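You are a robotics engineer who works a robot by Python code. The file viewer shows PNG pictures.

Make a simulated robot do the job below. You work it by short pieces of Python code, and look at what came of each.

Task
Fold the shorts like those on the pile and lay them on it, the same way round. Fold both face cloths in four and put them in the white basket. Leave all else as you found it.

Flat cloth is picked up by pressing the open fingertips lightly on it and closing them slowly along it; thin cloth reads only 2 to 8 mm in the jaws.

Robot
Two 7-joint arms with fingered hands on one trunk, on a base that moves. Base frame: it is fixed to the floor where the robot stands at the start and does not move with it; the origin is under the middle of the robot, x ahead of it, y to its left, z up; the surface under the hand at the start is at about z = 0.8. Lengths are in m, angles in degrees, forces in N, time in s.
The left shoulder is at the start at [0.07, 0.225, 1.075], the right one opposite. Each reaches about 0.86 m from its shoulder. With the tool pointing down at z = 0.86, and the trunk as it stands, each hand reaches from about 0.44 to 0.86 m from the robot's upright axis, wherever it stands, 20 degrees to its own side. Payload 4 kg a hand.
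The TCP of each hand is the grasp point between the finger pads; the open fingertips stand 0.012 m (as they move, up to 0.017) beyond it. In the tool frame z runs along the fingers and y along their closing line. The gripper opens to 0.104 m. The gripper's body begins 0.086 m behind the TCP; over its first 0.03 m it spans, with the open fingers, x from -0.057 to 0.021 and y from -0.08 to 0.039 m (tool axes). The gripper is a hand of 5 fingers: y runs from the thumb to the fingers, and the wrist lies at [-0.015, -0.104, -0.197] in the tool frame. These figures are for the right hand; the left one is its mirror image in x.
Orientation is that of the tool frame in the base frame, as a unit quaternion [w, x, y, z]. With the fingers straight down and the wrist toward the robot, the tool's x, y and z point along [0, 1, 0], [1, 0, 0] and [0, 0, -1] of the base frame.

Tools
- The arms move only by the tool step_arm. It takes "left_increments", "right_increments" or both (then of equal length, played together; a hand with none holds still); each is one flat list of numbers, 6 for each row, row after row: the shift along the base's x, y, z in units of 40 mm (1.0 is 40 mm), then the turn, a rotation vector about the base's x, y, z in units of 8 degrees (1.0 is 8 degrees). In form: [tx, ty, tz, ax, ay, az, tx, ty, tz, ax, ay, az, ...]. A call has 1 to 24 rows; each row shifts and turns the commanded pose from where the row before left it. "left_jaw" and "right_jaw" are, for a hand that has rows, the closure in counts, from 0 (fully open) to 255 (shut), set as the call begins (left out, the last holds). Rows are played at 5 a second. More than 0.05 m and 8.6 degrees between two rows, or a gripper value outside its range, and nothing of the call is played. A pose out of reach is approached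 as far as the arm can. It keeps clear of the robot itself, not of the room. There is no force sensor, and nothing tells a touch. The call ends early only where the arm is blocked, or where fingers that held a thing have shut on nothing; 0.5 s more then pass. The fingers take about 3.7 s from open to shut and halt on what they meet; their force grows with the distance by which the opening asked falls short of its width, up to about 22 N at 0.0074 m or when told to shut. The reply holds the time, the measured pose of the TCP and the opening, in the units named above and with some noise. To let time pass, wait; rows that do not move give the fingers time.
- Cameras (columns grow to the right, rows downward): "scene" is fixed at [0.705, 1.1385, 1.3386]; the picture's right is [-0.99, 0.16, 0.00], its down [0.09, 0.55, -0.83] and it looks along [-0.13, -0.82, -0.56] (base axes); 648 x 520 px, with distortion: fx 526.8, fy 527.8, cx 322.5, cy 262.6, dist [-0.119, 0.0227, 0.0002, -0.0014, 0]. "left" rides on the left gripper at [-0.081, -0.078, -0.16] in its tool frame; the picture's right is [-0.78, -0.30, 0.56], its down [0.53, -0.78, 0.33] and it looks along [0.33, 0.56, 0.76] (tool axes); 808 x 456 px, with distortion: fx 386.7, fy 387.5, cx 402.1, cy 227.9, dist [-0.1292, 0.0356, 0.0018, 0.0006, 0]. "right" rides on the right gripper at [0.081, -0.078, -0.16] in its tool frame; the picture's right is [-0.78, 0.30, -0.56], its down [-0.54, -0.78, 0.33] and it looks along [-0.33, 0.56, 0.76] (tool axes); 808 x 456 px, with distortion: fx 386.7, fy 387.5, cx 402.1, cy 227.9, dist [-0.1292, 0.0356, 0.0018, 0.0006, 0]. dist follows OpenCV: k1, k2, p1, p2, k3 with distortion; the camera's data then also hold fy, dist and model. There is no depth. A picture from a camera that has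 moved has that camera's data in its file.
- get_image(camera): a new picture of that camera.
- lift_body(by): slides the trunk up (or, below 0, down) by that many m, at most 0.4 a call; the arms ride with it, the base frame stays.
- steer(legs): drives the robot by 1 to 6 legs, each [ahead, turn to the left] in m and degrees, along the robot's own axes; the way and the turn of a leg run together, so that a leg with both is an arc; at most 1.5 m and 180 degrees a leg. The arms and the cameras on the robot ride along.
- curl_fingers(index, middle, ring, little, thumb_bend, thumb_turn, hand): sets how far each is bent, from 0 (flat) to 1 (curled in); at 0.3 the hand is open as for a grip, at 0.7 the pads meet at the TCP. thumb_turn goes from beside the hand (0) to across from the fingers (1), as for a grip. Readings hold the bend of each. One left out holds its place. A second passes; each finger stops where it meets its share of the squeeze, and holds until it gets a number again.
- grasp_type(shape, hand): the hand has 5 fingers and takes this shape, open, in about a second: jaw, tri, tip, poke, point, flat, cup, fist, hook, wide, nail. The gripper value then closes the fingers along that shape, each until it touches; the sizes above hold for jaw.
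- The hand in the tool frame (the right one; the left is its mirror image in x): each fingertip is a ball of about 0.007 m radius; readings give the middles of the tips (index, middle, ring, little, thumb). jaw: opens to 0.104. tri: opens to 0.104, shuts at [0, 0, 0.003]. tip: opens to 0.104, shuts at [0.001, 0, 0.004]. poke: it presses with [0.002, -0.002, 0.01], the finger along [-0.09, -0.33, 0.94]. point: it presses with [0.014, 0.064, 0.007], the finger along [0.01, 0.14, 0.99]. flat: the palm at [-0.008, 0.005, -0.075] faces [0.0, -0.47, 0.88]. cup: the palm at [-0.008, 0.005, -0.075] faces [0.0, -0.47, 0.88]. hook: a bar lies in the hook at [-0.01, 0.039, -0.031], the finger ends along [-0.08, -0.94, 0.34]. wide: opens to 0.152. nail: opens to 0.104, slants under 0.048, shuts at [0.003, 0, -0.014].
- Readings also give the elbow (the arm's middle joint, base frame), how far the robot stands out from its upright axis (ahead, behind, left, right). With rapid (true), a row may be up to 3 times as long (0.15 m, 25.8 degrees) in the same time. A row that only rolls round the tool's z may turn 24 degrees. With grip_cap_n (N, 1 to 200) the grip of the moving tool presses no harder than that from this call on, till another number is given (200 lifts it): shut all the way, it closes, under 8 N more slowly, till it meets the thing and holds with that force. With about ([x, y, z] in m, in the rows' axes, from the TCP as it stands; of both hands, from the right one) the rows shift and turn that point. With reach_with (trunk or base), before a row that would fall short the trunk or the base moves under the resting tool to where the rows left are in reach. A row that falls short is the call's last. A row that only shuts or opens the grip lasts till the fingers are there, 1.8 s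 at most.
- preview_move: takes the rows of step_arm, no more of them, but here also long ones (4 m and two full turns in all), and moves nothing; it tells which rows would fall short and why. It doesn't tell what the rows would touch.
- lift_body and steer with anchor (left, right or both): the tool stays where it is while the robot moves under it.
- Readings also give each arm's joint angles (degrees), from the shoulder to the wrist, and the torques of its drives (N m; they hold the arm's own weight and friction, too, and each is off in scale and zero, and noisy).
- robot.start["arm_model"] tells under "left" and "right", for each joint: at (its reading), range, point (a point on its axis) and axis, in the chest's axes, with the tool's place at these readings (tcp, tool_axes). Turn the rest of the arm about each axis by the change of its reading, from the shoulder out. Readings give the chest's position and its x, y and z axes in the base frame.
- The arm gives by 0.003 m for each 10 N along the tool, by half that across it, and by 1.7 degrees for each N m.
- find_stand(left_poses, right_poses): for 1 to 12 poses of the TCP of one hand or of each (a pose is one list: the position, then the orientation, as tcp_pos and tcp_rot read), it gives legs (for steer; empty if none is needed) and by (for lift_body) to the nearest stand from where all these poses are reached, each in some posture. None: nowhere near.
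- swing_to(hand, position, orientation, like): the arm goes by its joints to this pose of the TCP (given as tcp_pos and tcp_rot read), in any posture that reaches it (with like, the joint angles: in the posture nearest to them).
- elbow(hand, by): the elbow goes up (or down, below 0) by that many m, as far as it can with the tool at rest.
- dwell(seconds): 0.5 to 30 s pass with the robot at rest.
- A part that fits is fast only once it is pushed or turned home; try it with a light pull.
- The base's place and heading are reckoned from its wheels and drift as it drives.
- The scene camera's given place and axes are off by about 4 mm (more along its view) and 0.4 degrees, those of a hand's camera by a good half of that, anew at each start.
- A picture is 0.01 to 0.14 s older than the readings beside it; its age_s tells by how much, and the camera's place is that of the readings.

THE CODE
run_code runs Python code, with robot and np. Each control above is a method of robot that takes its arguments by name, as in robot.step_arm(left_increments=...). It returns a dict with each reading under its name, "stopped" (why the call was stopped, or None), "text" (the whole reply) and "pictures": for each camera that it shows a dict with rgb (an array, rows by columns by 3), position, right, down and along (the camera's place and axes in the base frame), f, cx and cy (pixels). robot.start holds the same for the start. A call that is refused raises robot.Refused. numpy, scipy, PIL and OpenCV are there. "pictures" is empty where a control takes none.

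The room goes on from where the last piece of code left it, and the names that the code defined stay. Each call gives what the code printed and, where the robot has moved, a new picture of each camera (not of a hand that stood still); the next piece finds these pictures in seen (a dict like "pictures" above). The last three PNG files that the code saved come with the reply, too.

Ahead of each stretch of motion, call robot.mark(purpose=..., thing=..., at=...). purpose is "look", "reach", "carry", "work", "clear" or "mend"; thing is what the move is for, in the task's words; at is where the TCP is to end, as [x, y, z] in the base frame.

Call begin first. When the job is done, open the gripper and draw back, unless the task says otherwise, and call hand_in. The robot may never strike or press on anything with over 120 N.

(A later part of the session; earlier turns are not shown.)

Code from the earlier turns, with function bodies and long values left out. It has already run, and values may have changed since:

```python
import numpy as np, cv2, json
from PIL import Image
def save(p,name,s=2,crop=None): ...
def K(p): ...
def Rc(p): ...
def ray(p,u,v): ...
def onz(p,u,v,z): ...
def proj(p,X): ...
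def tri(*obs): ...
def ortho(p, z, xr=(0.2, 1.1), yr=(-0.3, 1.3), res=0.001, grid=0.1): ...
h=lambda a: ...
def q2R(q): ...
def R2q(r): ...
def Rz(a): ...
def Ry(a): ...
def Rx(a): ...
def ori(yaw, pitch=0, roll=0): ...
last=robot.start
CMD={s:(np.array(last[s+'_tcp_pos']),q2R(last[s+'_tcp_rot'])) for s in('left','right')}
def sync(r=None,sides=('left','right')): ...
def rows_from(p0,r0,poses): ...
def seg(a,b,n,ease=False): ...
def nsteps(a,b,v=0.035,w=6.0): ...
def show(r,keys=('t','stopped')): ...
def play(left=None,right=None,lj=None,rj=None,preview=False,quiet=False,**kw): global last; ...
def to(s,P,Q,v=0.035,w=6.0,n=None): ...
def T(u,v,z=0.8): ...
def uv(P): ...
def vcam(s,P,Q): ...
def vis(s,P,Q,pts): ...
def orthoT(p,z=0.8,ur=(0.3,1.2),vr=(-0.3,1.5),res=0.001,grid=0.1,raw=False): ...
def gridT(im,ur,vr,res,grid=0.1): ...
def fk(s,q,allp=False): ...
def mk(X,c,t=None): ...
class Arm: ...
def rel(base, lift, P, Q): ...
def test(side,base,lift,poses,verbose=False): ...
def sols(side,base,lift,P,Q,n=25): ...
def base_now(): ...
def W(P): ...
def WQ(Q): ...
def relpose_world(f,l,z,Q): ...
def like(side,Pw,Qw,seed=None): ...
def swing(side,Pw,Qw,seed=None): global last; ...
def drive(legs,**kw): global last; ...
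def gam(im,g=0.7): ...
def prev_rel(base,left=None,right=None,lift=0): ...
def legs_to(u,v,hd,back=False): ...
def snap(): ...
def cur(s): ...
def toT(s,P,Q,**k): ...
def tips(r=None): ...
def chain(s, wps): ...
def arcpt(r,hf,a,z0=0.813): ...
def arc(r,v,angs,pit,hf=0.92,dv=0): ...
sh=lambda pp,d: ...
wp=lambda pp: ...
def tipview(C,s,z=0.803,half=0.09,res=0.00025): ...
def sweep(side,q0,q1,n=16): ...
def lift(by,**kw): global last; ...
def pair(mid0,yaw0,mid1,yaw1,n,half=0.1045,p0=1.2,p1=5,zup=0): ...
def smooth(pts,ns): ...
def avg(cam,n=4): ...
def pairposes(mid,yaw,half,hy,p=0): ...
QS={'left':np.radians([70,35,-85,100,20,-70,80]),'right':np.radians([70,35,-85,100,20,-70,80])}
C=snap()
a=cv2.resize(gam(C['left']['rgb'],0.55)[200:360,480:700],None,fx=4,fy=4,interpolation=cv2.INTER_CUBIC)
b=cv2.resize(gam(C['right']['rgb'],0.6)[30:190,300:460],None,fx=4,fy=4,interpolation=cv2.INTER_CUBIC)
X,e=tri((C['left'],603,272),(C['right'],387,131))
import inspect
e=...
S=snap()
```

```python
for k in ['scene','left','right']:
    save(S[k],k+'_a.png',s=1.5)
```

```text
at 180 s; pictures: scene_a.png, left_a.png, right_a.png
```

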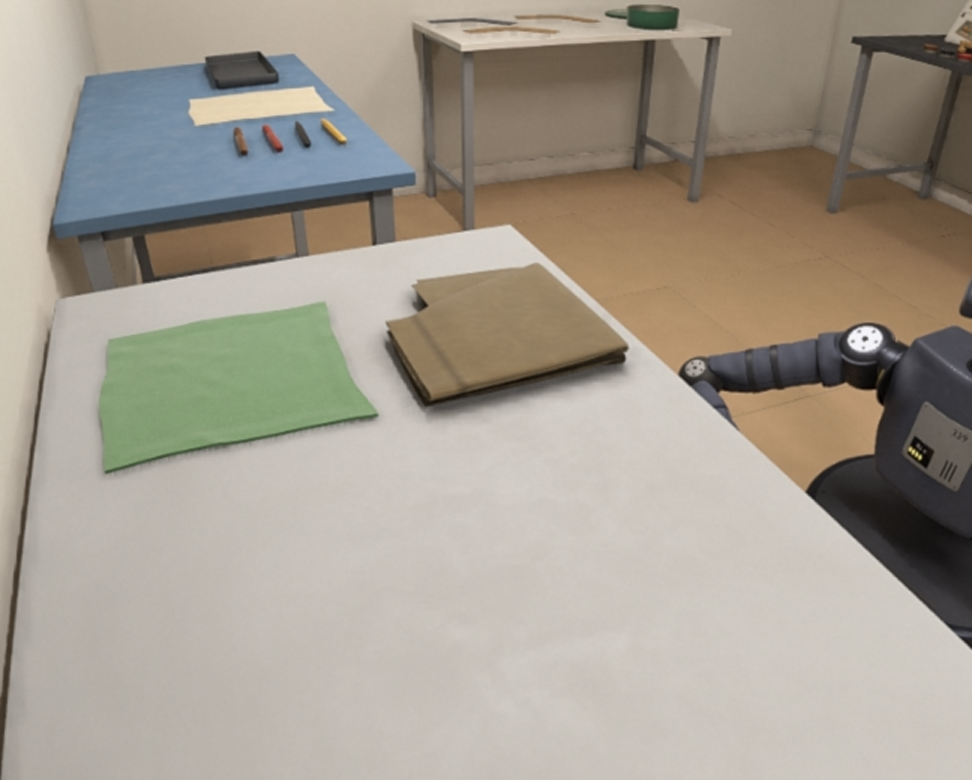

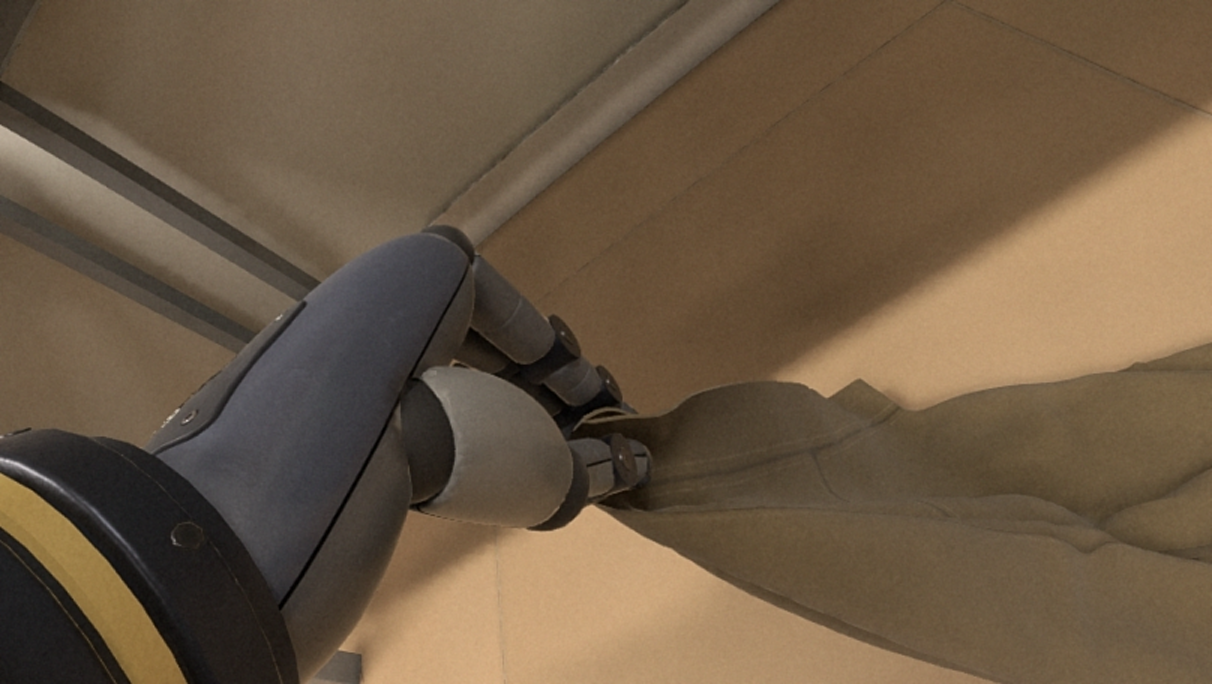

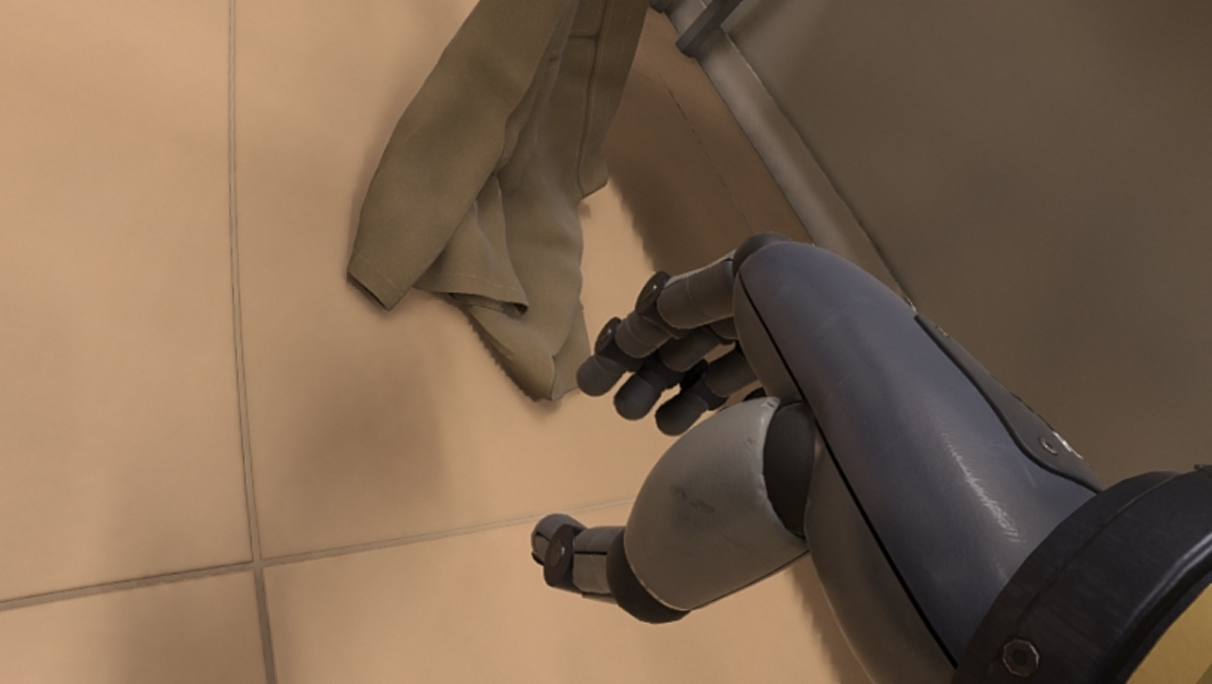

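```python
pr=S['right'];pl=S['left']
for px in [(350,275),(390,308),(470,320),(550,400),(580,388),(582,220)]:
    print(px,np.round(uv(onz(pr,px[0]/1.5,px[1]/1.5,0.003)),3))
print(base_now(),QS)
print('roll sign check', ori(90,0,20).apply([0,0,1]).round(2), ori(90,20,0).apply([0,0,1]).round(2))
b0=np.array(base_now())
def arc(b,d,th):
    a=np.radians(b[2]);t=np.radians(th)
    if abs(t)<1e-6: return np.array([b[0]+d*np.cos(a),b[1]+d*np.sin(a),b[2]])
    R_=d/t
    return np.array([b[0]+R_*(np.sin(a+t)-np.sin(a)),b[1]-R_*(np.cos(a+t)-np.cos(a)),b[2]+th])
for d,th in [(0.15,40),(0.2,40),(0.2,55),(0.15,55),(0.25,30),(0.25,50),(0.2,70)]:
    b=arc(b0,d,th)
    res=[]
    for yaw,p,r in [(65,10,0),(65,15,20),(65,15,-20),(80,25,20),(80,25,-20),(65,35,-20),(65,35,20)]:
        res.append(test('right',b,-0.55,[((0.43,0.643,0.05),ori(yaw,p,r))]))
    print(d,th,b.round(3),res,'L',test('left',b,-0.55,[((0.30,0.72,0.33),ori(0,12))]))
```

```text
(350, 275) [0.146 0.489 0.003]
(390, 308) [0.172 0.463 0.003]
(470, 320) [0.239 0.459 0.003]
(550, 400) [0.295 0.387 0.003]
(580, 388) [0.332 0.398 0.003]
(582, 220) [0.425 0.613 0.003]
(np.float64(-0.3161), np.float64(0.27), 4.6) {'left': array([ 1.22173048,  0.61086524, -1.48352986,  1.74532925,  0.34906585,
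       -1.22173048,  1.3962634 ]), 'right': array([ 1.22173048,  0.61086524, -1.48352986,  1.74532925,  0.34906585,
       -1.22173048,  1.3962634 ])}
roll sign check [-0.34  0.   -0.94] [ 0.    0.34 -0.94]
0.15 40 [-0.182  0.331 44.6  ] [np.float64(60.6), np.float64(41.1), np.float64(57.0), np.float64(30.4), np.float64(61.2), np.float64(56.2), np.float64(48.2)] L 43.4
0.2 40 [-0.138  0.352 44.6  ] [np.float64(63.0), np.float64(44.6), np.float64(58.2), np.float64(53.0), np.float64(60.4), np.float64(59.3), np.float64(56.9)] L 43.3
0.2 55 [-0.153  0.372 59.6  ] [np.float64(51.5), np.float64(63.6), np.float64(46.3), np.float64(64.7), np.float64(50.6), np.float64(51.4), np.float64(-127.7)] L 24.9
0.15 55 [-0.194  0.347 59.6  ] [np.float64(62.1), np.float64(63.6), np.float64(55.5), np.float64(49.6), np.float64(59.8), np.float64(59.7), np.float64(58.8)] L 18.6
0.25 30 [-0.083  0.353 34.6  ] [np.float64(51.6), np.float64(42.3), np.float64(46.5), np.float64(51.7), np.float64(52.9), np.float64(47.6), np.float64(50.1)] L 22.6
0.25 50 [-0.106  0.39  54.6  ] [np.float64(45.0), np.float64(55.6), np.float64(41.4), np.float64(67.6), np.float64(44.9), np.float64(46.9), np.float64(-71.9)] L 37.9
0.2 70 [-0.171  0.39  74.6  ] [np.float64(45.4), np.float64(-215.3), np.float64(40.5), np.float64(-259.4), np.float64(43.1), np.float64(45.8), np.float64(-146.7)] L 0.6
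at 180 s; pictures: none, as the robot has not moved
```

```python
b1=arc(b0,0.15,40)
Pm,Qm=(0.31,0.37,0.21),ori(55,15,10)
for f in [0,0.25,0.5,0.75,1]:
    b=arc(b0,0.15*f+1e-9,40*f)
    print(f,test('right',b,-0.51,[(Pm,Qm)]),test('left',b,-0.51,[((0.30,0.72,0.33),ori(0,12))]))
for lf in (-0.51,-0.55):
    print(lf,[test('right',b1,lf,[((0.43,0.643,0.05),ori(y,p,r))]) for y,p,r in [(65,15,20),(70,20,20),(75,25,20),(75,25,10),(65,25,20)]])
pp=toT('right',Pm,Qm)
r=play(right=pp,preview=True)
```

```text
0 41.5 55.5
0.25 54.8 54.9
0.5 37.5 55.0
0.75 23.9 55.0
1 14.4 43.2
-0.51 [np.float64(40.5), np.float64(33.1), np.float64(18.7), np.float64(41.3), np.float64(39.1)]
-0.55 [np.float64(41.1), np.float64(47.2), np.float64(39.5), np.float64(53.5), np.float64(52.0)]
every row is in reach
right fingertips at the last pose, as now bent (base frame): [[0.228, 0.456, 0.213], [0.243, 0.45, 0.21], [0.258, 0.444, 0.212], [0.275, 0.437, 0.221], [0.212, 0.402, 0.198]]
at 180 s; pictures: scene
```

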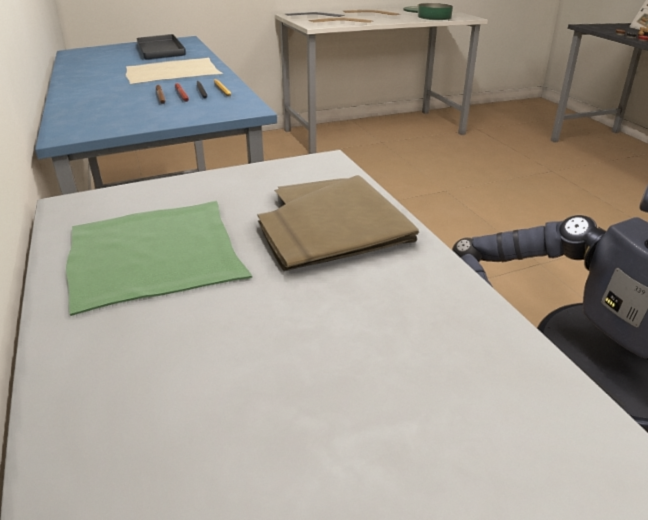

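```python
Pm,Qm=(0.33,0.39,0.19),ori(55,17,10)
print(test('right',b0,-0.51,[(Pm,Qm)]),test('right',b1,-0.51,[(Pm,Qm)]))
pp=toT('right',Pm,Qm)
r=play(right=pp,preview=True)
if 'every row is in reach' in r['text']:
    robot.mark(purpose='mend',thing='shorts (second waist corner, on the floor)',at=list(T(0.43,0.643,0.05)))
    play(right=pp,rj=70)
    S1=snap()
    drive([[0.15,40]],anchor='both')
    print(last['text'])
    S2=snap()
    save(S2['right'],'r2.png',s=1.5);save(S2['left'],'l2.png',s=1.5)
```

```text
21.6 20.5
every row is in reach
right fingertips at the last pose, as now bent (base frame): [[0.243, 0.48, 0.194], [0.258, 0.474, 0.191], [0.273, 0.468, 0.193], [0.29, 0.46, 0.202], [0.227, 0.426, 0.177]]
t 181.6 stopped None base [-0.3667, 0.1958, 16.9] chest [-0.3681, 0.1934, 0.5649]
  left [0.1377, 0.7681, 0.329] err [-0.0007  0.0005 -0.001 ] rot err 0.1 w 0.0 q [76.3, 67.0, -82.8, 87.9, 64.8, -38.2, 26.9] elb [-0.315, 0.7541, 0.533]
  right [0.2375, 0.4516, 0.1885] err [-0.0011 -0.0002 -0.0015] rot err 0.2 w 0.0765 q [88.8, 0.7, -144.3, 54.6, 54.6, 17.8, 71.6] elb [0.077, 0.101, 0.542]
t 188.3 stopped None base [-0.2501, 0.2768, 56.3] chest [-0.2503, 0.2797, 0.5654]
  left [0.1438, 0.761, 0.3286] err [0. 0. 0.] rot err 0.0 w 0.0 q [79.5, 20.8, -86.7, 86.4, 57.5, -44.3, 30.8] elb [-0.308, 0.776, 0.509]
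  right [0.2401, 0.4437, 0.1881] err [0. 0. 0.] rot err 0.0 w 0.0765 q [9.8, 87.8, -58.1, 122.9, -31.0, -20.5, 114.5] elb [0.258, 0.043, 0.538]
 base T [-0.1848  0.324  43.9   ]
t: 188.3
left_tcp_pos: [0.1438, 0.761, 0.3286]
left_tcp_rot: [0.065, 0.627, 0.772, 0.08]
left_width: 0.0
left_shape: jaw
left_bend: [0.69, 0.71, 0.72, 0.72, 0.7, 1.0]
left_fingertips: [[-0.003, 0.006, 0.005], [0.0099, 0.0018, 0.0064], [0.0279, 0.0001, -0.0002], [0.0433, 0.0019, -0.0118], [-0.0015, -0.0086, 0.0034]]
left_joint angles: [79.5, 20.8, -86.7, 86.4, 57.5, -44.3, 30.8]
left_joint torques: [17.98, -0.02, 7.74, 1.12, -0.53, 0.82, 0.09]
left_elbow: [-0.308, 0.776, 0.509]
right_tcp_pos: [0.2401, 0.4437, 0.1881]
right_tcp_rot: [-0.054, 0.184, 0.968, 0.161]
right_width: 0.0765
right_shape: jaw
right_bend: [0.41, 0.41, 0.41, 0.42, 0.41, 0.99]
right_fingertips: [[0.0065, 0.0449, 0.0042], [-0.0112, 0.0445, 0.0042], [-0.0281, 0.045, 0.0008], [-0.0417, 0.0452, -0.0127], [-0.0002, -0.0448, 0.003]]
right_joint angles: [9.8, 87.8, -58.1, 122.9, -31.0, -20.5, 114.5]
right_joint torques: [4.0, 12.3, 7.86, 2.87, -0.44, -0.18, -0.12]
right_elbow: [0.258, 0.043, 0.538]
trunk travel left (down, up): [-0.06, 0.88]
robot x, y, heading: [-0.2501, 0.2768, 56.3]
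stands out: [0.67, 0.27, 0.39, 0.62]
chest position: [-0.2503, 0.2797, 0.5654]
chest axes: [[0.5555, 0.8315, -0.0003], [-0.8315, 0.5555, 0.0002], [0.0004, 0.0001, 1.0]]
at 189 s; pictures: scene, right, left, r2.png, l2.png
```

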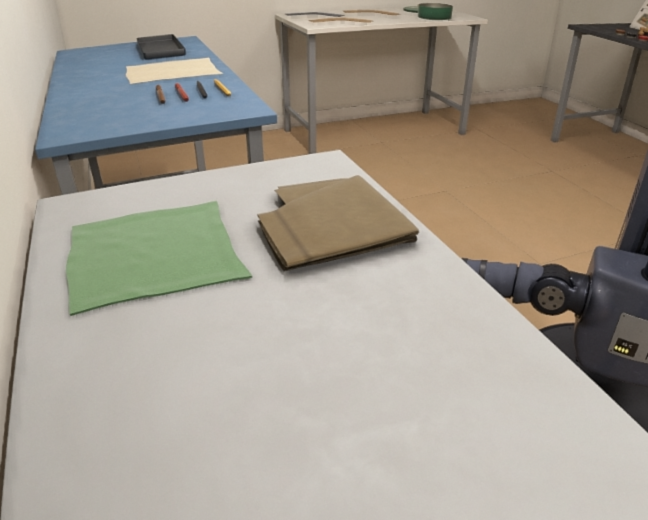

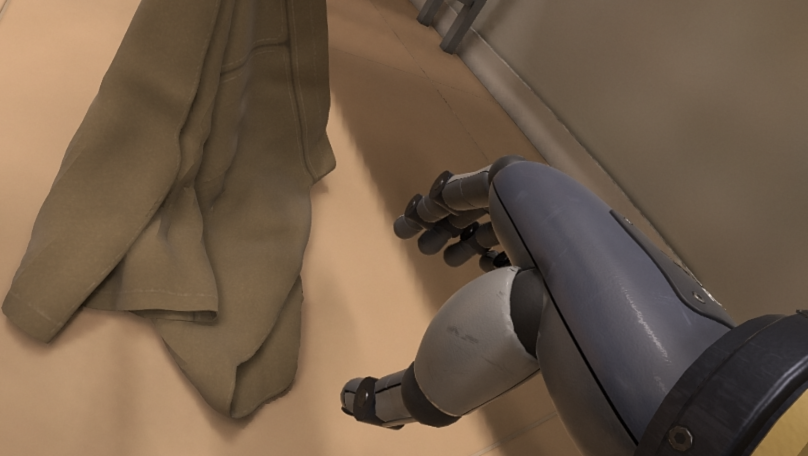

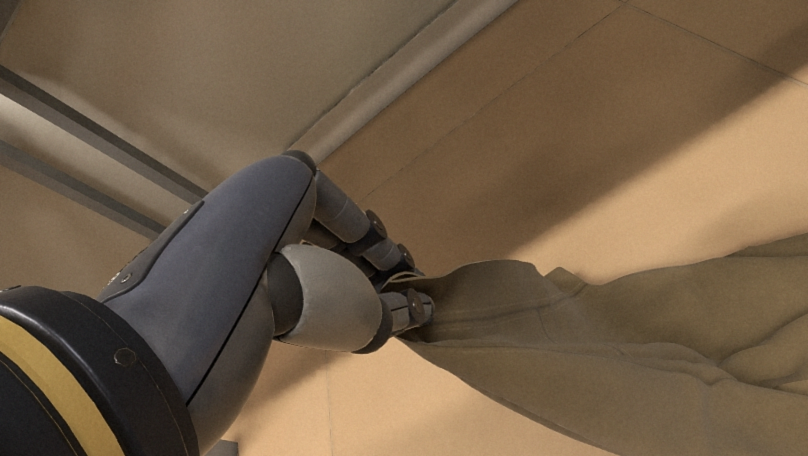

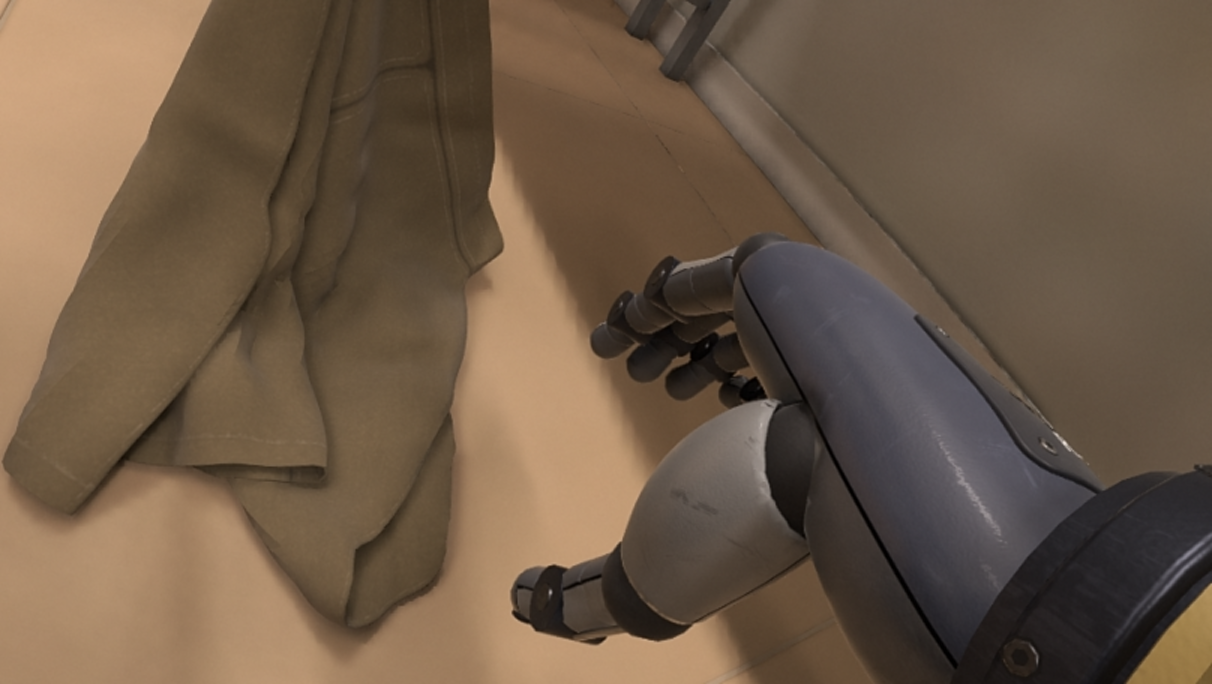

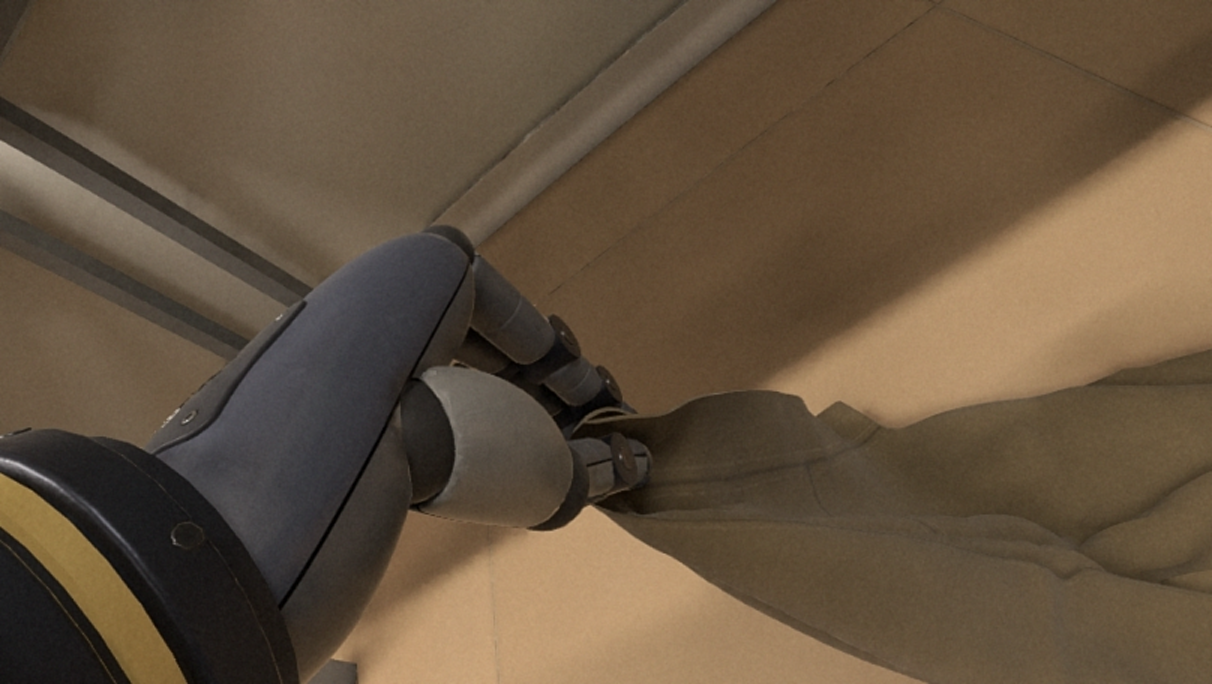

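```python
pr=S2['right'];pl=S2['left']
def t2(a,b,pr=pr,pl=pl):
    r=tri((pr,a[0]/1.5,a[1]/1.5),(pl,b[0]/1.5,b[1]/1.5))
    return r
print(t2((502,249),(840,402)))
for a,b in [((502,249),(840,402)),((470,273),(880,428)),((433,66),(806,463)),((491,195),(815,415)),((493,130),(800,398)),((490,40),(770,391)),((490,40),(740,392))]:
    r=t2(a,b);X=r[0] if isinstance(r,tuple) else r
    print(a,b,np.round(uv(X),3),r[1:] if isinstance(r,tuple) else '')
save(pr,'rc.png',s=5,crop=(260,80,400,220));save(pl,'lc.png',s=5,crop=(480,220,640,340))
```

```text
(array([0.2989, 0.7433, 0.0306]), [0.0028, 0.0028])
(502, 249) (840, 402) [0.452 0.662 0.031] ([0.0028, 0.0028],)
(470, 273) (880, 428) [0.423 0.646 0.013] ([0.0024, 0.0024],)
(433, 66) (806, 463) [0.35  0.687 0.163] ([0.0029, 0.0029],)
(491, 195) (815, 415) [0.429 0.68  0.072] ([0.0023, 0.0023],)
(493, 130) (800, 398) [0.406 0.676 0.133] ([0.0044, 0.0044],)
(490, 40) (770, 391) [0.38  0.681 0.195] ([0.0047, 0.0047],)
(490, 40) (740, 392) [0.389 0.698 0.191] ([0.0078, 0.0078],)
at 189 s; pictures: rc.png, lc.png
```

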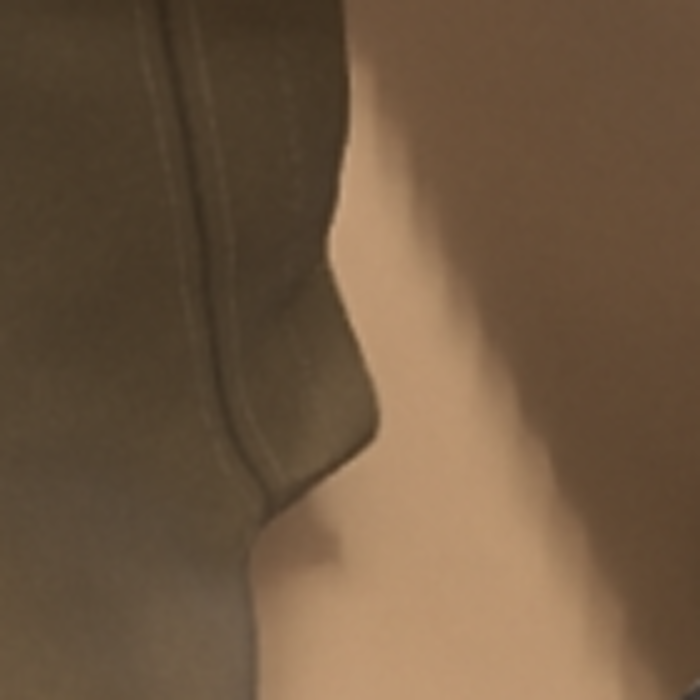

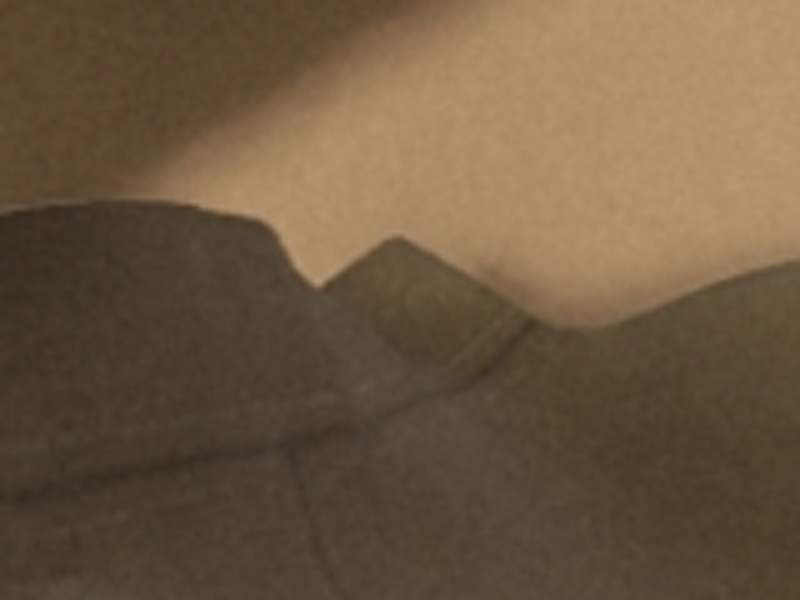

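```python
b=np.array(base_now())
for lf in (-0.51,-0.565):
    for y,p,r_ in [(70,10,10),(80,5,10),(80,10,15),(85,5,5),(75,5,15),(85,10,10),(70,15,15),(80,0,10)]:
        print(lf,(y,p,r_),test('right',b,lf,[((0.455,0.66,0.10),ori(y,p,r_))]),test('right',b,lf,[((0.424,0.661,0.04),ori(y,p,r_))]))
Q=ori(78,8,10)
pp=chain('right',[((0.44,0.56,0.13),ori(70,12,10),6),((0.455,0.655,0.105),Q,4),((0.424,0.661,0.04),Q,4)])
r=play(right=pp,preview=True)
```

```text
-0.51 (70, 10, 10) 28.0 34.6
-0.51 (80, 5, 10) 27.2 17.1
-0.51 (80, 10, 15) 15.9 -9.5
-0.51 (85, 5, 5) 30.5 22.4
-0.51 (75, 5, 15) 24.2 9.0
-0.51 (85, 10, 10) 20.7 -2.7
-0.51 (70, 15, 15) 38.9 30.4
-0.51 (80, 0, 10) 20.4 5.2
-0.565 (70, 10, 10) 55.2 21.7
-0.565 (80, 5, 10) 43.0 31.2
-0.565 (80, 10, 15) 38.3 35.7
-0.565 (85, 5, 5) 44.9 30.7
-0.565 (75, 5, 15) 41.5 30.2
-0.565 (85, 10, 10) 39.4 37.6
-0.565 (70, 15, 15) 31.2 36.7
-0.565 (80, 0, 10) 38.7 37.3
every row is in reach
right fingertips at the last pose, as now bent (base frame): [[0.266, 0.782, 0.043], [0.282, 0.782, 0.041], [0.3, 0.782, 0.042], [0.316, 0.781, 0.052], [0.272, 0.693, 0.031]]
at 189 s; pictures: scene
```

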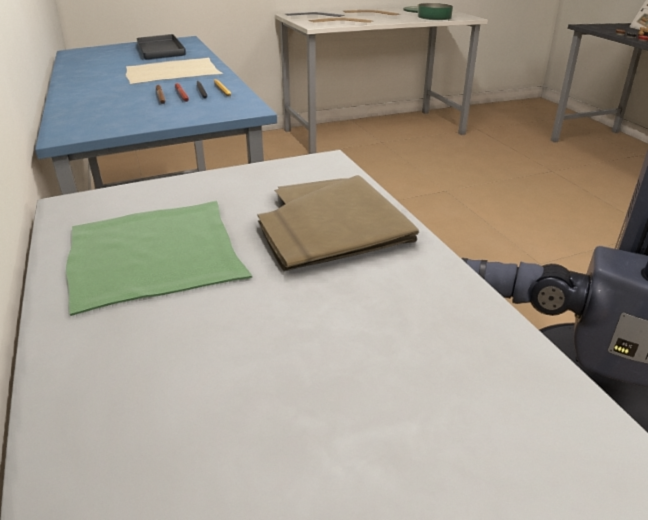

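```python
pp=chain('right',[((0.44,0.56,0.13),ori(70,12,10),6),((0.455,0.655,0.10),Q,4),((0.447,0.658,0.08),Q,2)])
play(right=pp)
S3=snap()
save(S3['right'],'r3.png',s=1.5);save(S3['left'],'l3.png',s=1.5)
```

```text
t 191.5 stopped None base [-0.2501, 0.2768, 56.2] chest [-0.2504, 0.2798, 0.5654]
  left [0.1438, 0.7611, 0.3284] err [ 0.      0.0001 -0.0002] rot err 0.0 w 0.0 q [79.5, 20.9, -86.7, 86.4, 57.5, -44.3, 30.8] elb [-0.308, 0.776, 0.509]
  right [0.2958, 0.7387, 0.0798] err [ 0.0005  0.0001 -0.0002] rot err 0.2 w 0.0765 q [71.7, 19.5, -136.7, 33.3, 21.4, 28.6, 94.6] elb [0.22, 0.404, 0.453]
at 192 s; pictures: scene, right, r3.png, l3.png
```

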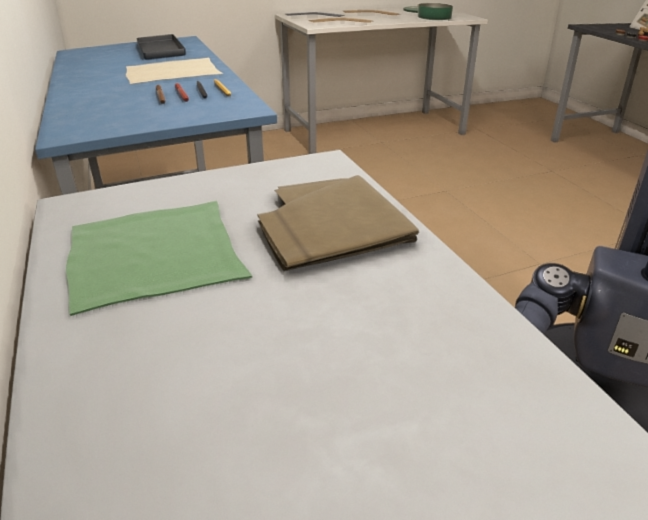

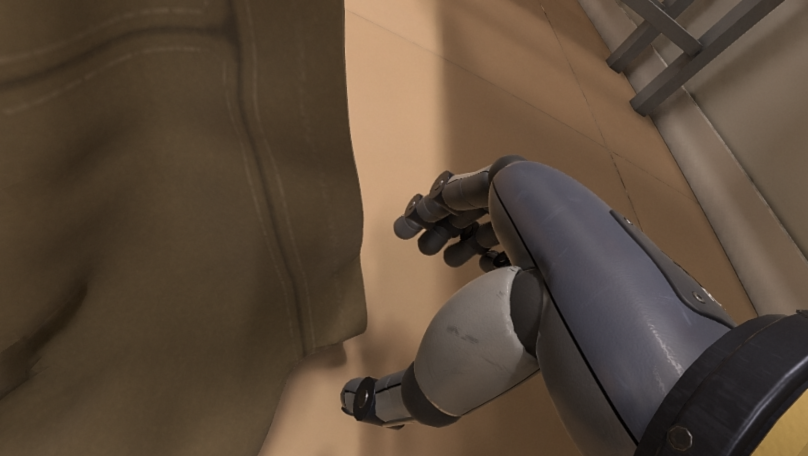

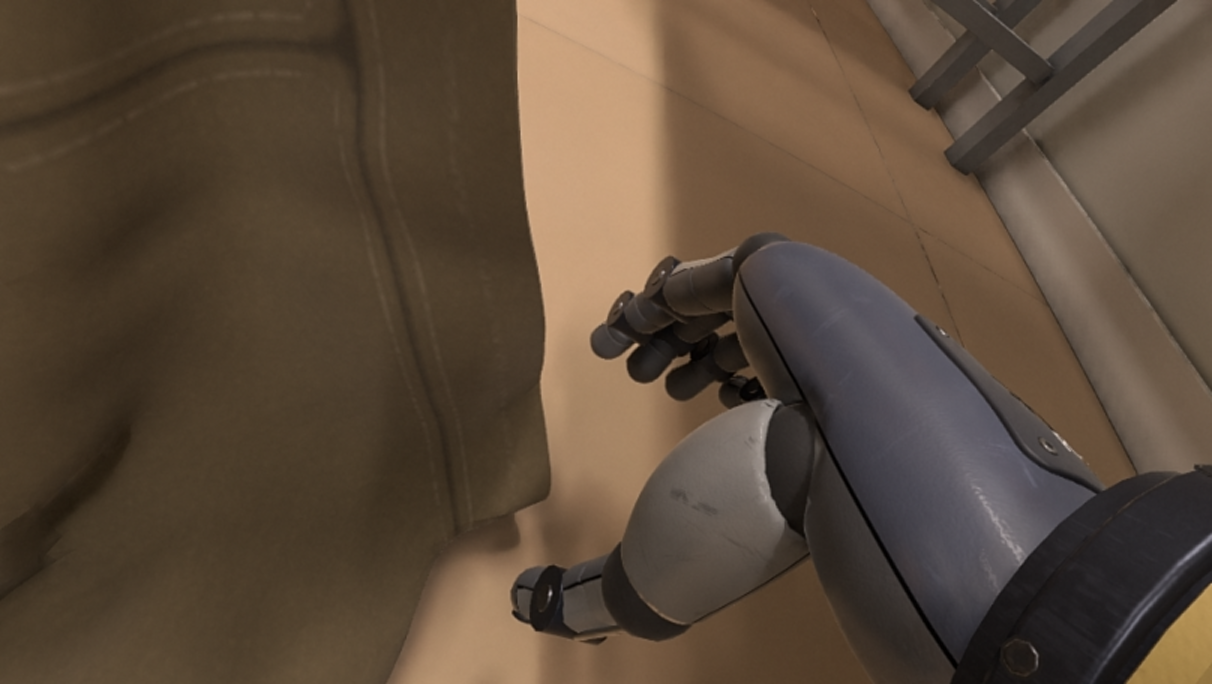

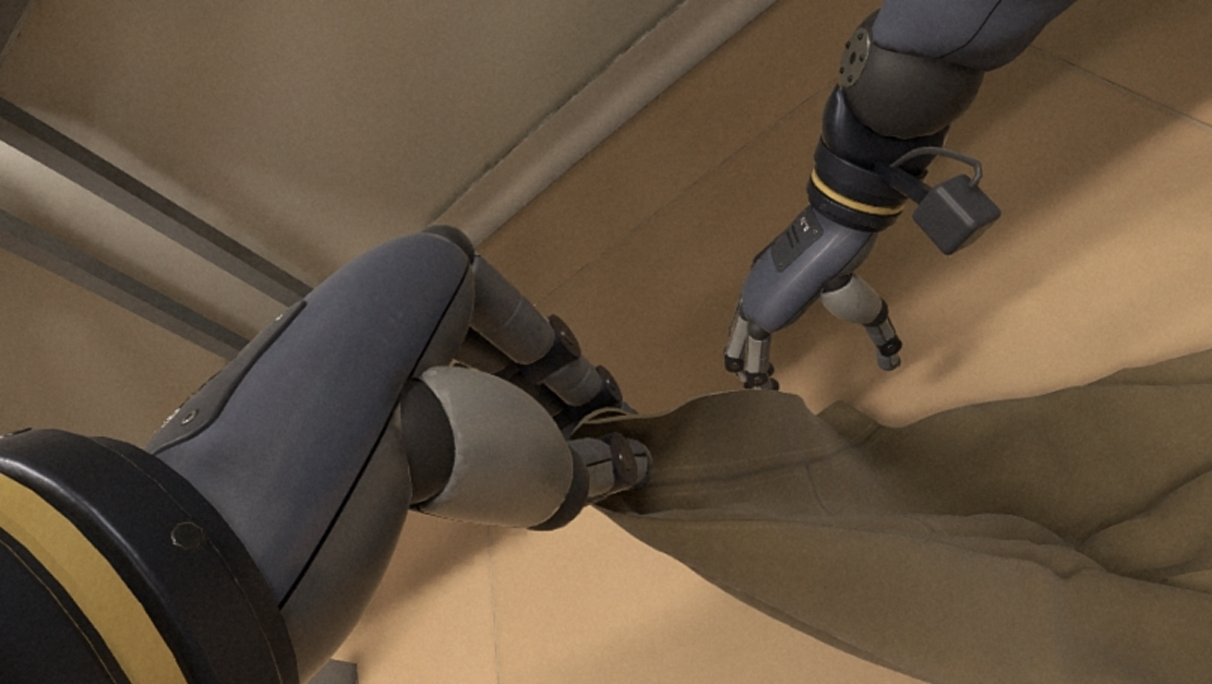

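```python
def t3(a2,a3,l):
    X,e=tri((S2['right'],a2[0]/1.5,a2[1]/1.5),(S3['right'],a3[0]/1.5,a3[1]/1.5),(S3['left'],l[0]/1.5,l[1]/1.5))
    X2,e2=tri((S2['right'],a2[0]/1.5,a2[1]/1.5),(S3['right'],a3[0]/1.5,a3[1]/1.5))
    print(np.round(uv(X),3),e,np.round(uv(X2),3),e2);return np.array(uv(X2))
c=t3((503,249),(550,495),(840,402))
e=t3((468,272),(458,533),(880,428))
n_=t3((491,196),(541,380),(815,415))
f=t3((433,66),(352,50),(806,463))
print(proj(S3['right'],T(0.424,0.661,0.04)))
```

```text
[0.452 0.661 0.03 ] [0.0025, 0.0012, 0.0022] [0.451 0.661 0.03 ] [0.0016, 0.0016]
[0.422 0.645 0.014] [0.0034, 0.0024, 0.0033] [0.42  0.643 0.014] [0.0024, 0.0024]
[0.429 0.681 0.072] [0.0028, 0.0022, 0.0025] [0.432 0.689 0.064] [0.0002, 0.0002]
[0.349 0.686 0.164] [0.0026, 0.0009, 0.0033] [0.348 0.688 0.162] [0.0006, 0.0006]
[[326.68530757 311.09917245]]
at 192 s; pictures: none, as the robot has not moved
```

```python
pp=chain('right',[((0.4235,0.661,0.041),Q,4)])
play(right=pp)
play(right=[CMD['right']]*14,rj=255)
print(last['right_fingertips'],last['right_bend'])
S4=snap()
save(S4['right'],'r4.png',s=1.5);save(S4['left'],'l4.png',s=1.5)
```

```text
t 192.7 stopped None base [-0.2501, 0.2768, 56.2] chest [-0.2504, 0.2798, 0.5653]
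  left [0.1438, 0.7612, 0.3284] err [ 0.      0.0002 -0.0002] rot err 0.0 w 0.0 q [79.5, 20.9, -86.7, 86.4, 57.5, -44.3, 30.8] elb [-0.308, 0.776, 0.509]
  right [0.2724, 0.7364, 0.041] err [ 0.0007 -0.0001  0.    ] rot err 0.1 w 0.0765 q [64.5, 17.6, -127.0, 28.7, 12.9, 27.1, 94.8] elb [0.203, 0.401, 0.417]
t 198.9 stopped None base [-0.2502, 0.2768, 56.2] chest [-0.2504, 0.2798, 0.5653]
  left [0.1438, 0.7612, 0.3284] err [ 0.      0.0002 -0.0002] rot err 0.0 w 0.0 q [79.5, 20.9, -86.7, 86.4, 57.5, -44.3, 30.8] elb [-0.308, 0.776, 0.509]
  right [0.2723, 0.7364, 0.0407] err [ 0.0006 -0.0001 -0.0003] rot err 0.1 w 0.0 q [64.5, 17.5, -127.0, 28.6, 12.9, 27.1, 94.7] elb [0.203, 0.401, 0.417]
[[0.0065, 0.0018, 0.0044], [-0.0071, 0.0043, 0.0059], [-0.0271, -0.0012, -0.0002], [-0.0422, 0.0404, -0.0122], [0.0017, -0.0092, 0.0037]] [0.71, 0.7, 0.72, 0.45, 0.7, 1.0]
at 199 s; pictures: scene, right, r4.png, l4.png
```

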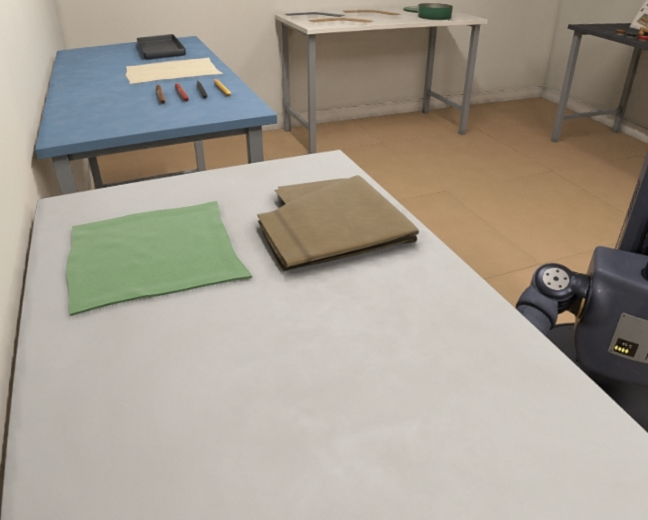

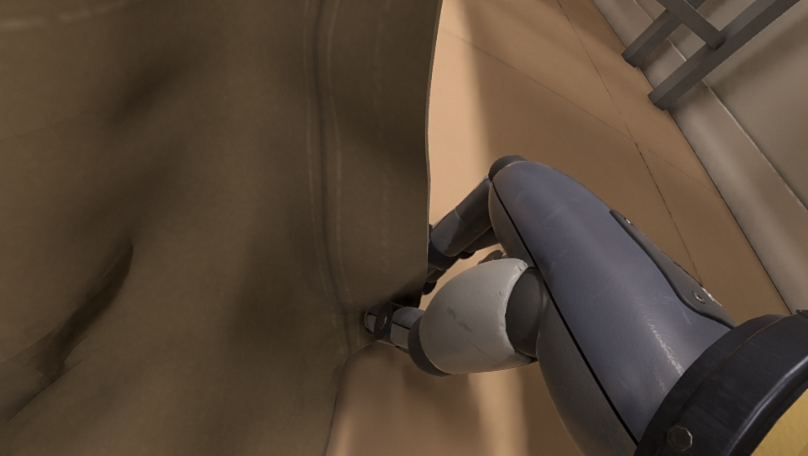

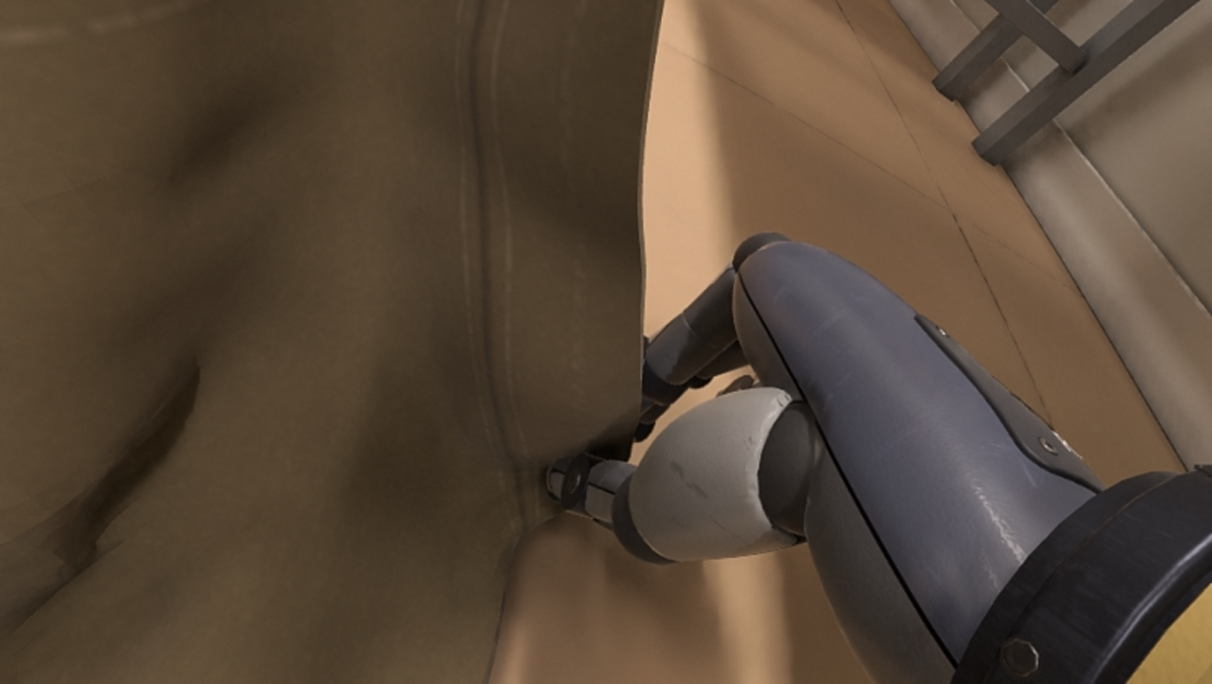

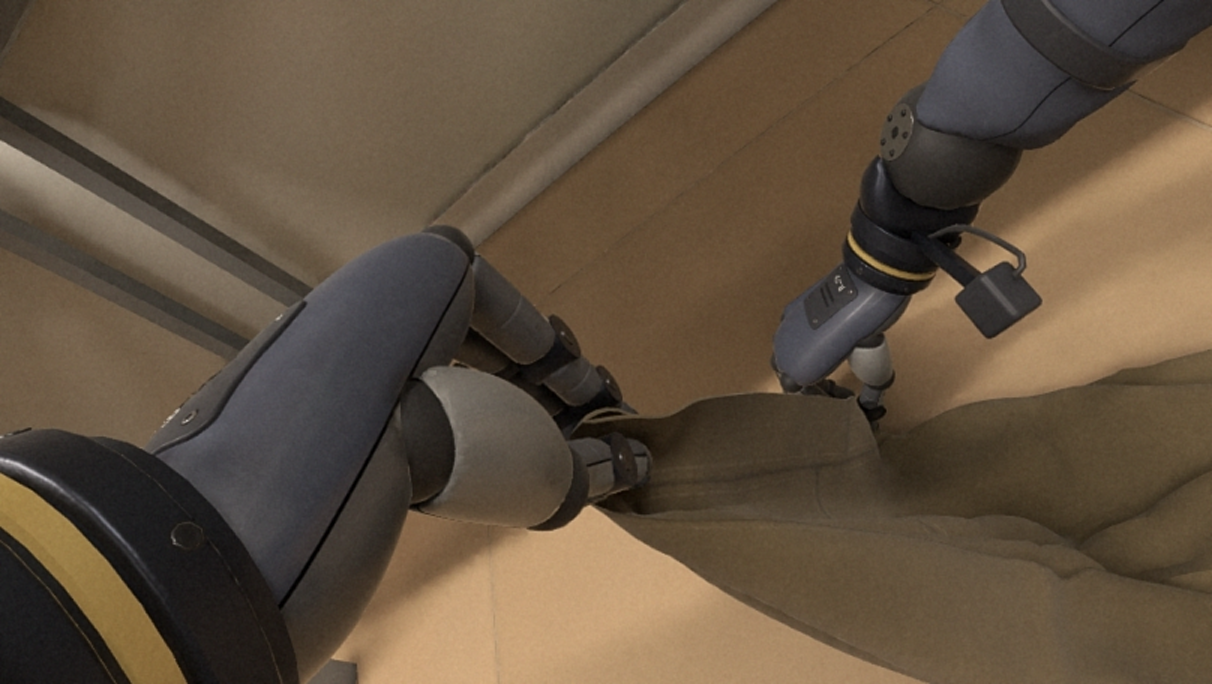

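```python
import itertools,time
def foldposes(c0,uw,side,yaws,pitches,zs=0.75):
    # side 'hem' or 'waist'
    u,h=(uw-0.415,0.30) if side=='hem' else (uw-0.02,0.185)
    P=[(u,c0+h,0.812),(u,c0+0.5*h,0.812+0.6*h),(u,c0,0.812+0.9*h),(u,c0-0.5*h,0.82+0.5*h),(u,c0-h,0.82)]
    ys=np.linspace(yaws[0],yaws[1],5);ps=np.linspace(pitches[0],pitches[1],5)
    return [(p,ori(y,pt)) for p,y,pt in zip(P,ys,ps)]
t0=time.time()
c0,uw=0.64,0.92
res=[]
for u,v,hd in itertools.product([0.2,0.27,0.34],[0.1,0.2,0.3,0.4],[25,40,55,70]):
    L=foldposes(c0,uw,'hem',(70,80),(0,15));R=foldposes(c0,uw,'waist',(70,80),(0,15))
    a=[test('left',(u,v,hd),0.05,[p]) for p in (L[0],L[2],L[4])];b_=[test('right',(u,v,hd),0.05,[p]) for p in (R[0],R[2],R[4])]
    res.append((min(a+b_),u,v,hd,a,b_))
    if time.time()-t0>50:break
res.sort(key=lambda x:-x[0])
for r in res[:10]:print(r[0],r[1:4],[float(x) for x in r[4]],[float(x) for x in r[5]])
for k,nm in enumerate(['start','apex','end']):
    rr=sorted(res,key=lambda r:-min(r[4][k],r[5][k]))[:5]
    print(nm,[(r[1:4],float(r[4][k]),float(r[5][k])) for r in rr])
print(time.time()-t0,len(res))
```

```text
Traceback (most recent call last):
  File "code76", line 13, in <module>
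    a=[test('left',(u,v,hd),0.05,[p]) for p in (L[0],L[2],L[4])];b_=[test('right',(u,v,hd),0.05,[p]) for p in (R[0],R[2],R[4])]
       ~~~~^^^^^^^^^^^^^^^^^^^^^^^^^^
  File "code9", line 35, in test
    p,o=rel(base,lift,P,Q);q,err,mg,pts=ARM[side].ik(p,o.as_matrix(),q,40)
        ~~~^^^^^^^^^^^^^^^
  File "code9", line 31, in rel
    Rb=Rz(-base[2]);return Rb.apply(np.array(P)-[base[0],base[1],1.075+lift]),Rb*Q
  File "code3", line 6, in Rz
    def Rz(a): return R.from_euler('z',a,degrees=True)
                      ^^^^^^^^^^^^
AttributeError: 'list' object has no attribute 'from_euler'
at 199 s; pictures: none, as the robot has not moved
```

```python
from scipy.spatial.transform import Rotation as R
t0=time.time()
res=[]
for u,v,hd in itertools.product([0.2,0.27,0.34],[0.1,0.2,0.3,0.4],[25,40,55,70]):
    Lp=foldposes(c0,uw,'hem',(70,80),(0,15));Rp=foldposes(c0,uw,'waist',(70,80),(0,15))
    a=[test('left',(u,v,hd),0.05,[p]) for p in (Lp[0],Lp[2],Lp[4])];b_=[test('right',(u,v,hd),0.05,[p]) for p in (Rp[0],Rp[2],Rp[4])]
    res.append((min(a+b_),u,v,hd,a,b_))
    if time.time()-t0>50:break
res.sort(key=lambda x:-x[0])
for r in res[:10]:print(r[0],r[1:4],[float(x) for x in r[4]],[float(x) for x in r[5]])
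for k,nm in enumerate(['start','apex','end']):
    rr=sorted(res,key=lambda r:-min(r[4][k],r[5][k]))[:5]
    print(nm,[(r[1:4],float(r[4][k]),float(r[5][k])) for r in rr])
print(time.time()-t0,len(res))
```

```text
10.0 (0.34, 0.3, 70) [44.3, 21.5, 10.0] [63.8, 29.4, 21.5]
9.7 (0.34, 0.2, 70) [35.1, 27.0, 9.7] [31.9, 44.8, 25.4]
7.6 (0.34, 0.4, 70) [34.2, 19.8, 7.6] [49.7, 18.9, 15.5]
5.8 (0.34, 0.3, 55) [42.0, 12.0, 5.8] [44.0, 40.1, 25.3]
0.6 (0.34, 0.4, 55) [30.7, 13.2, 0.6] [62.0, 26.6, 23.8]
-15.9 (0.27, 0.3, 70) [31.6, 21.4, -15.9] [54.4, 42.9, 34.8]
-21.7 (0.34, 0.3, 40) [35.3, 2.6, 2.5] [-21.7, 54.6, 33.8]
-29.8 (0.27, 0.2, 70) [15.8, 27.4, -6.6] [-29.8, 58.2, 39.5]
-42.9 (0.27, 0.3, 55) [41.3, 22.6, -42.9] [19.9, 53.8, 39.8]
-44.8 (0.34, 0.4, 40) [18.6, 6.2, -44.8] [38.5, 38.4, 29.2]
start [((0.34, 0.3, 70), 44.3, 63.8), ((0.34, 0.3, 55), 42.0, 44.0), ((0.27, 0.4, 70), 34.6, 63.1), ((0.34, 0.4, 70), 34.2, 49.7), ((0.34, 0.2, 70), 35.1, 31.9)]
apex [((0.27, 0.1, 70), 29.2, 58.2), ((0.34, 0.1, 70), 28.9, 55.8), ((0.27, 0.2, 70), 27.4, 58.2), ((0.34, 0.2, 70), 27.0, 44.8), ((0.27, 0.1, 55), 24.1, 35.0)]
end [((0.34, 0.1, 55), 11.3, 45.3), ((0.34, 0.3, 70), 10.0, 21.5), ((0.34, 0.2, 70), 9.7, 25.4), ((0.34, 0.1, 70), 9.6, 35.0), ((0.34, 0.1, 40), 9.6, 59.7)]
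2.6193912029266357 48
at 199 s; pictures: none, as the robot has not moved
```

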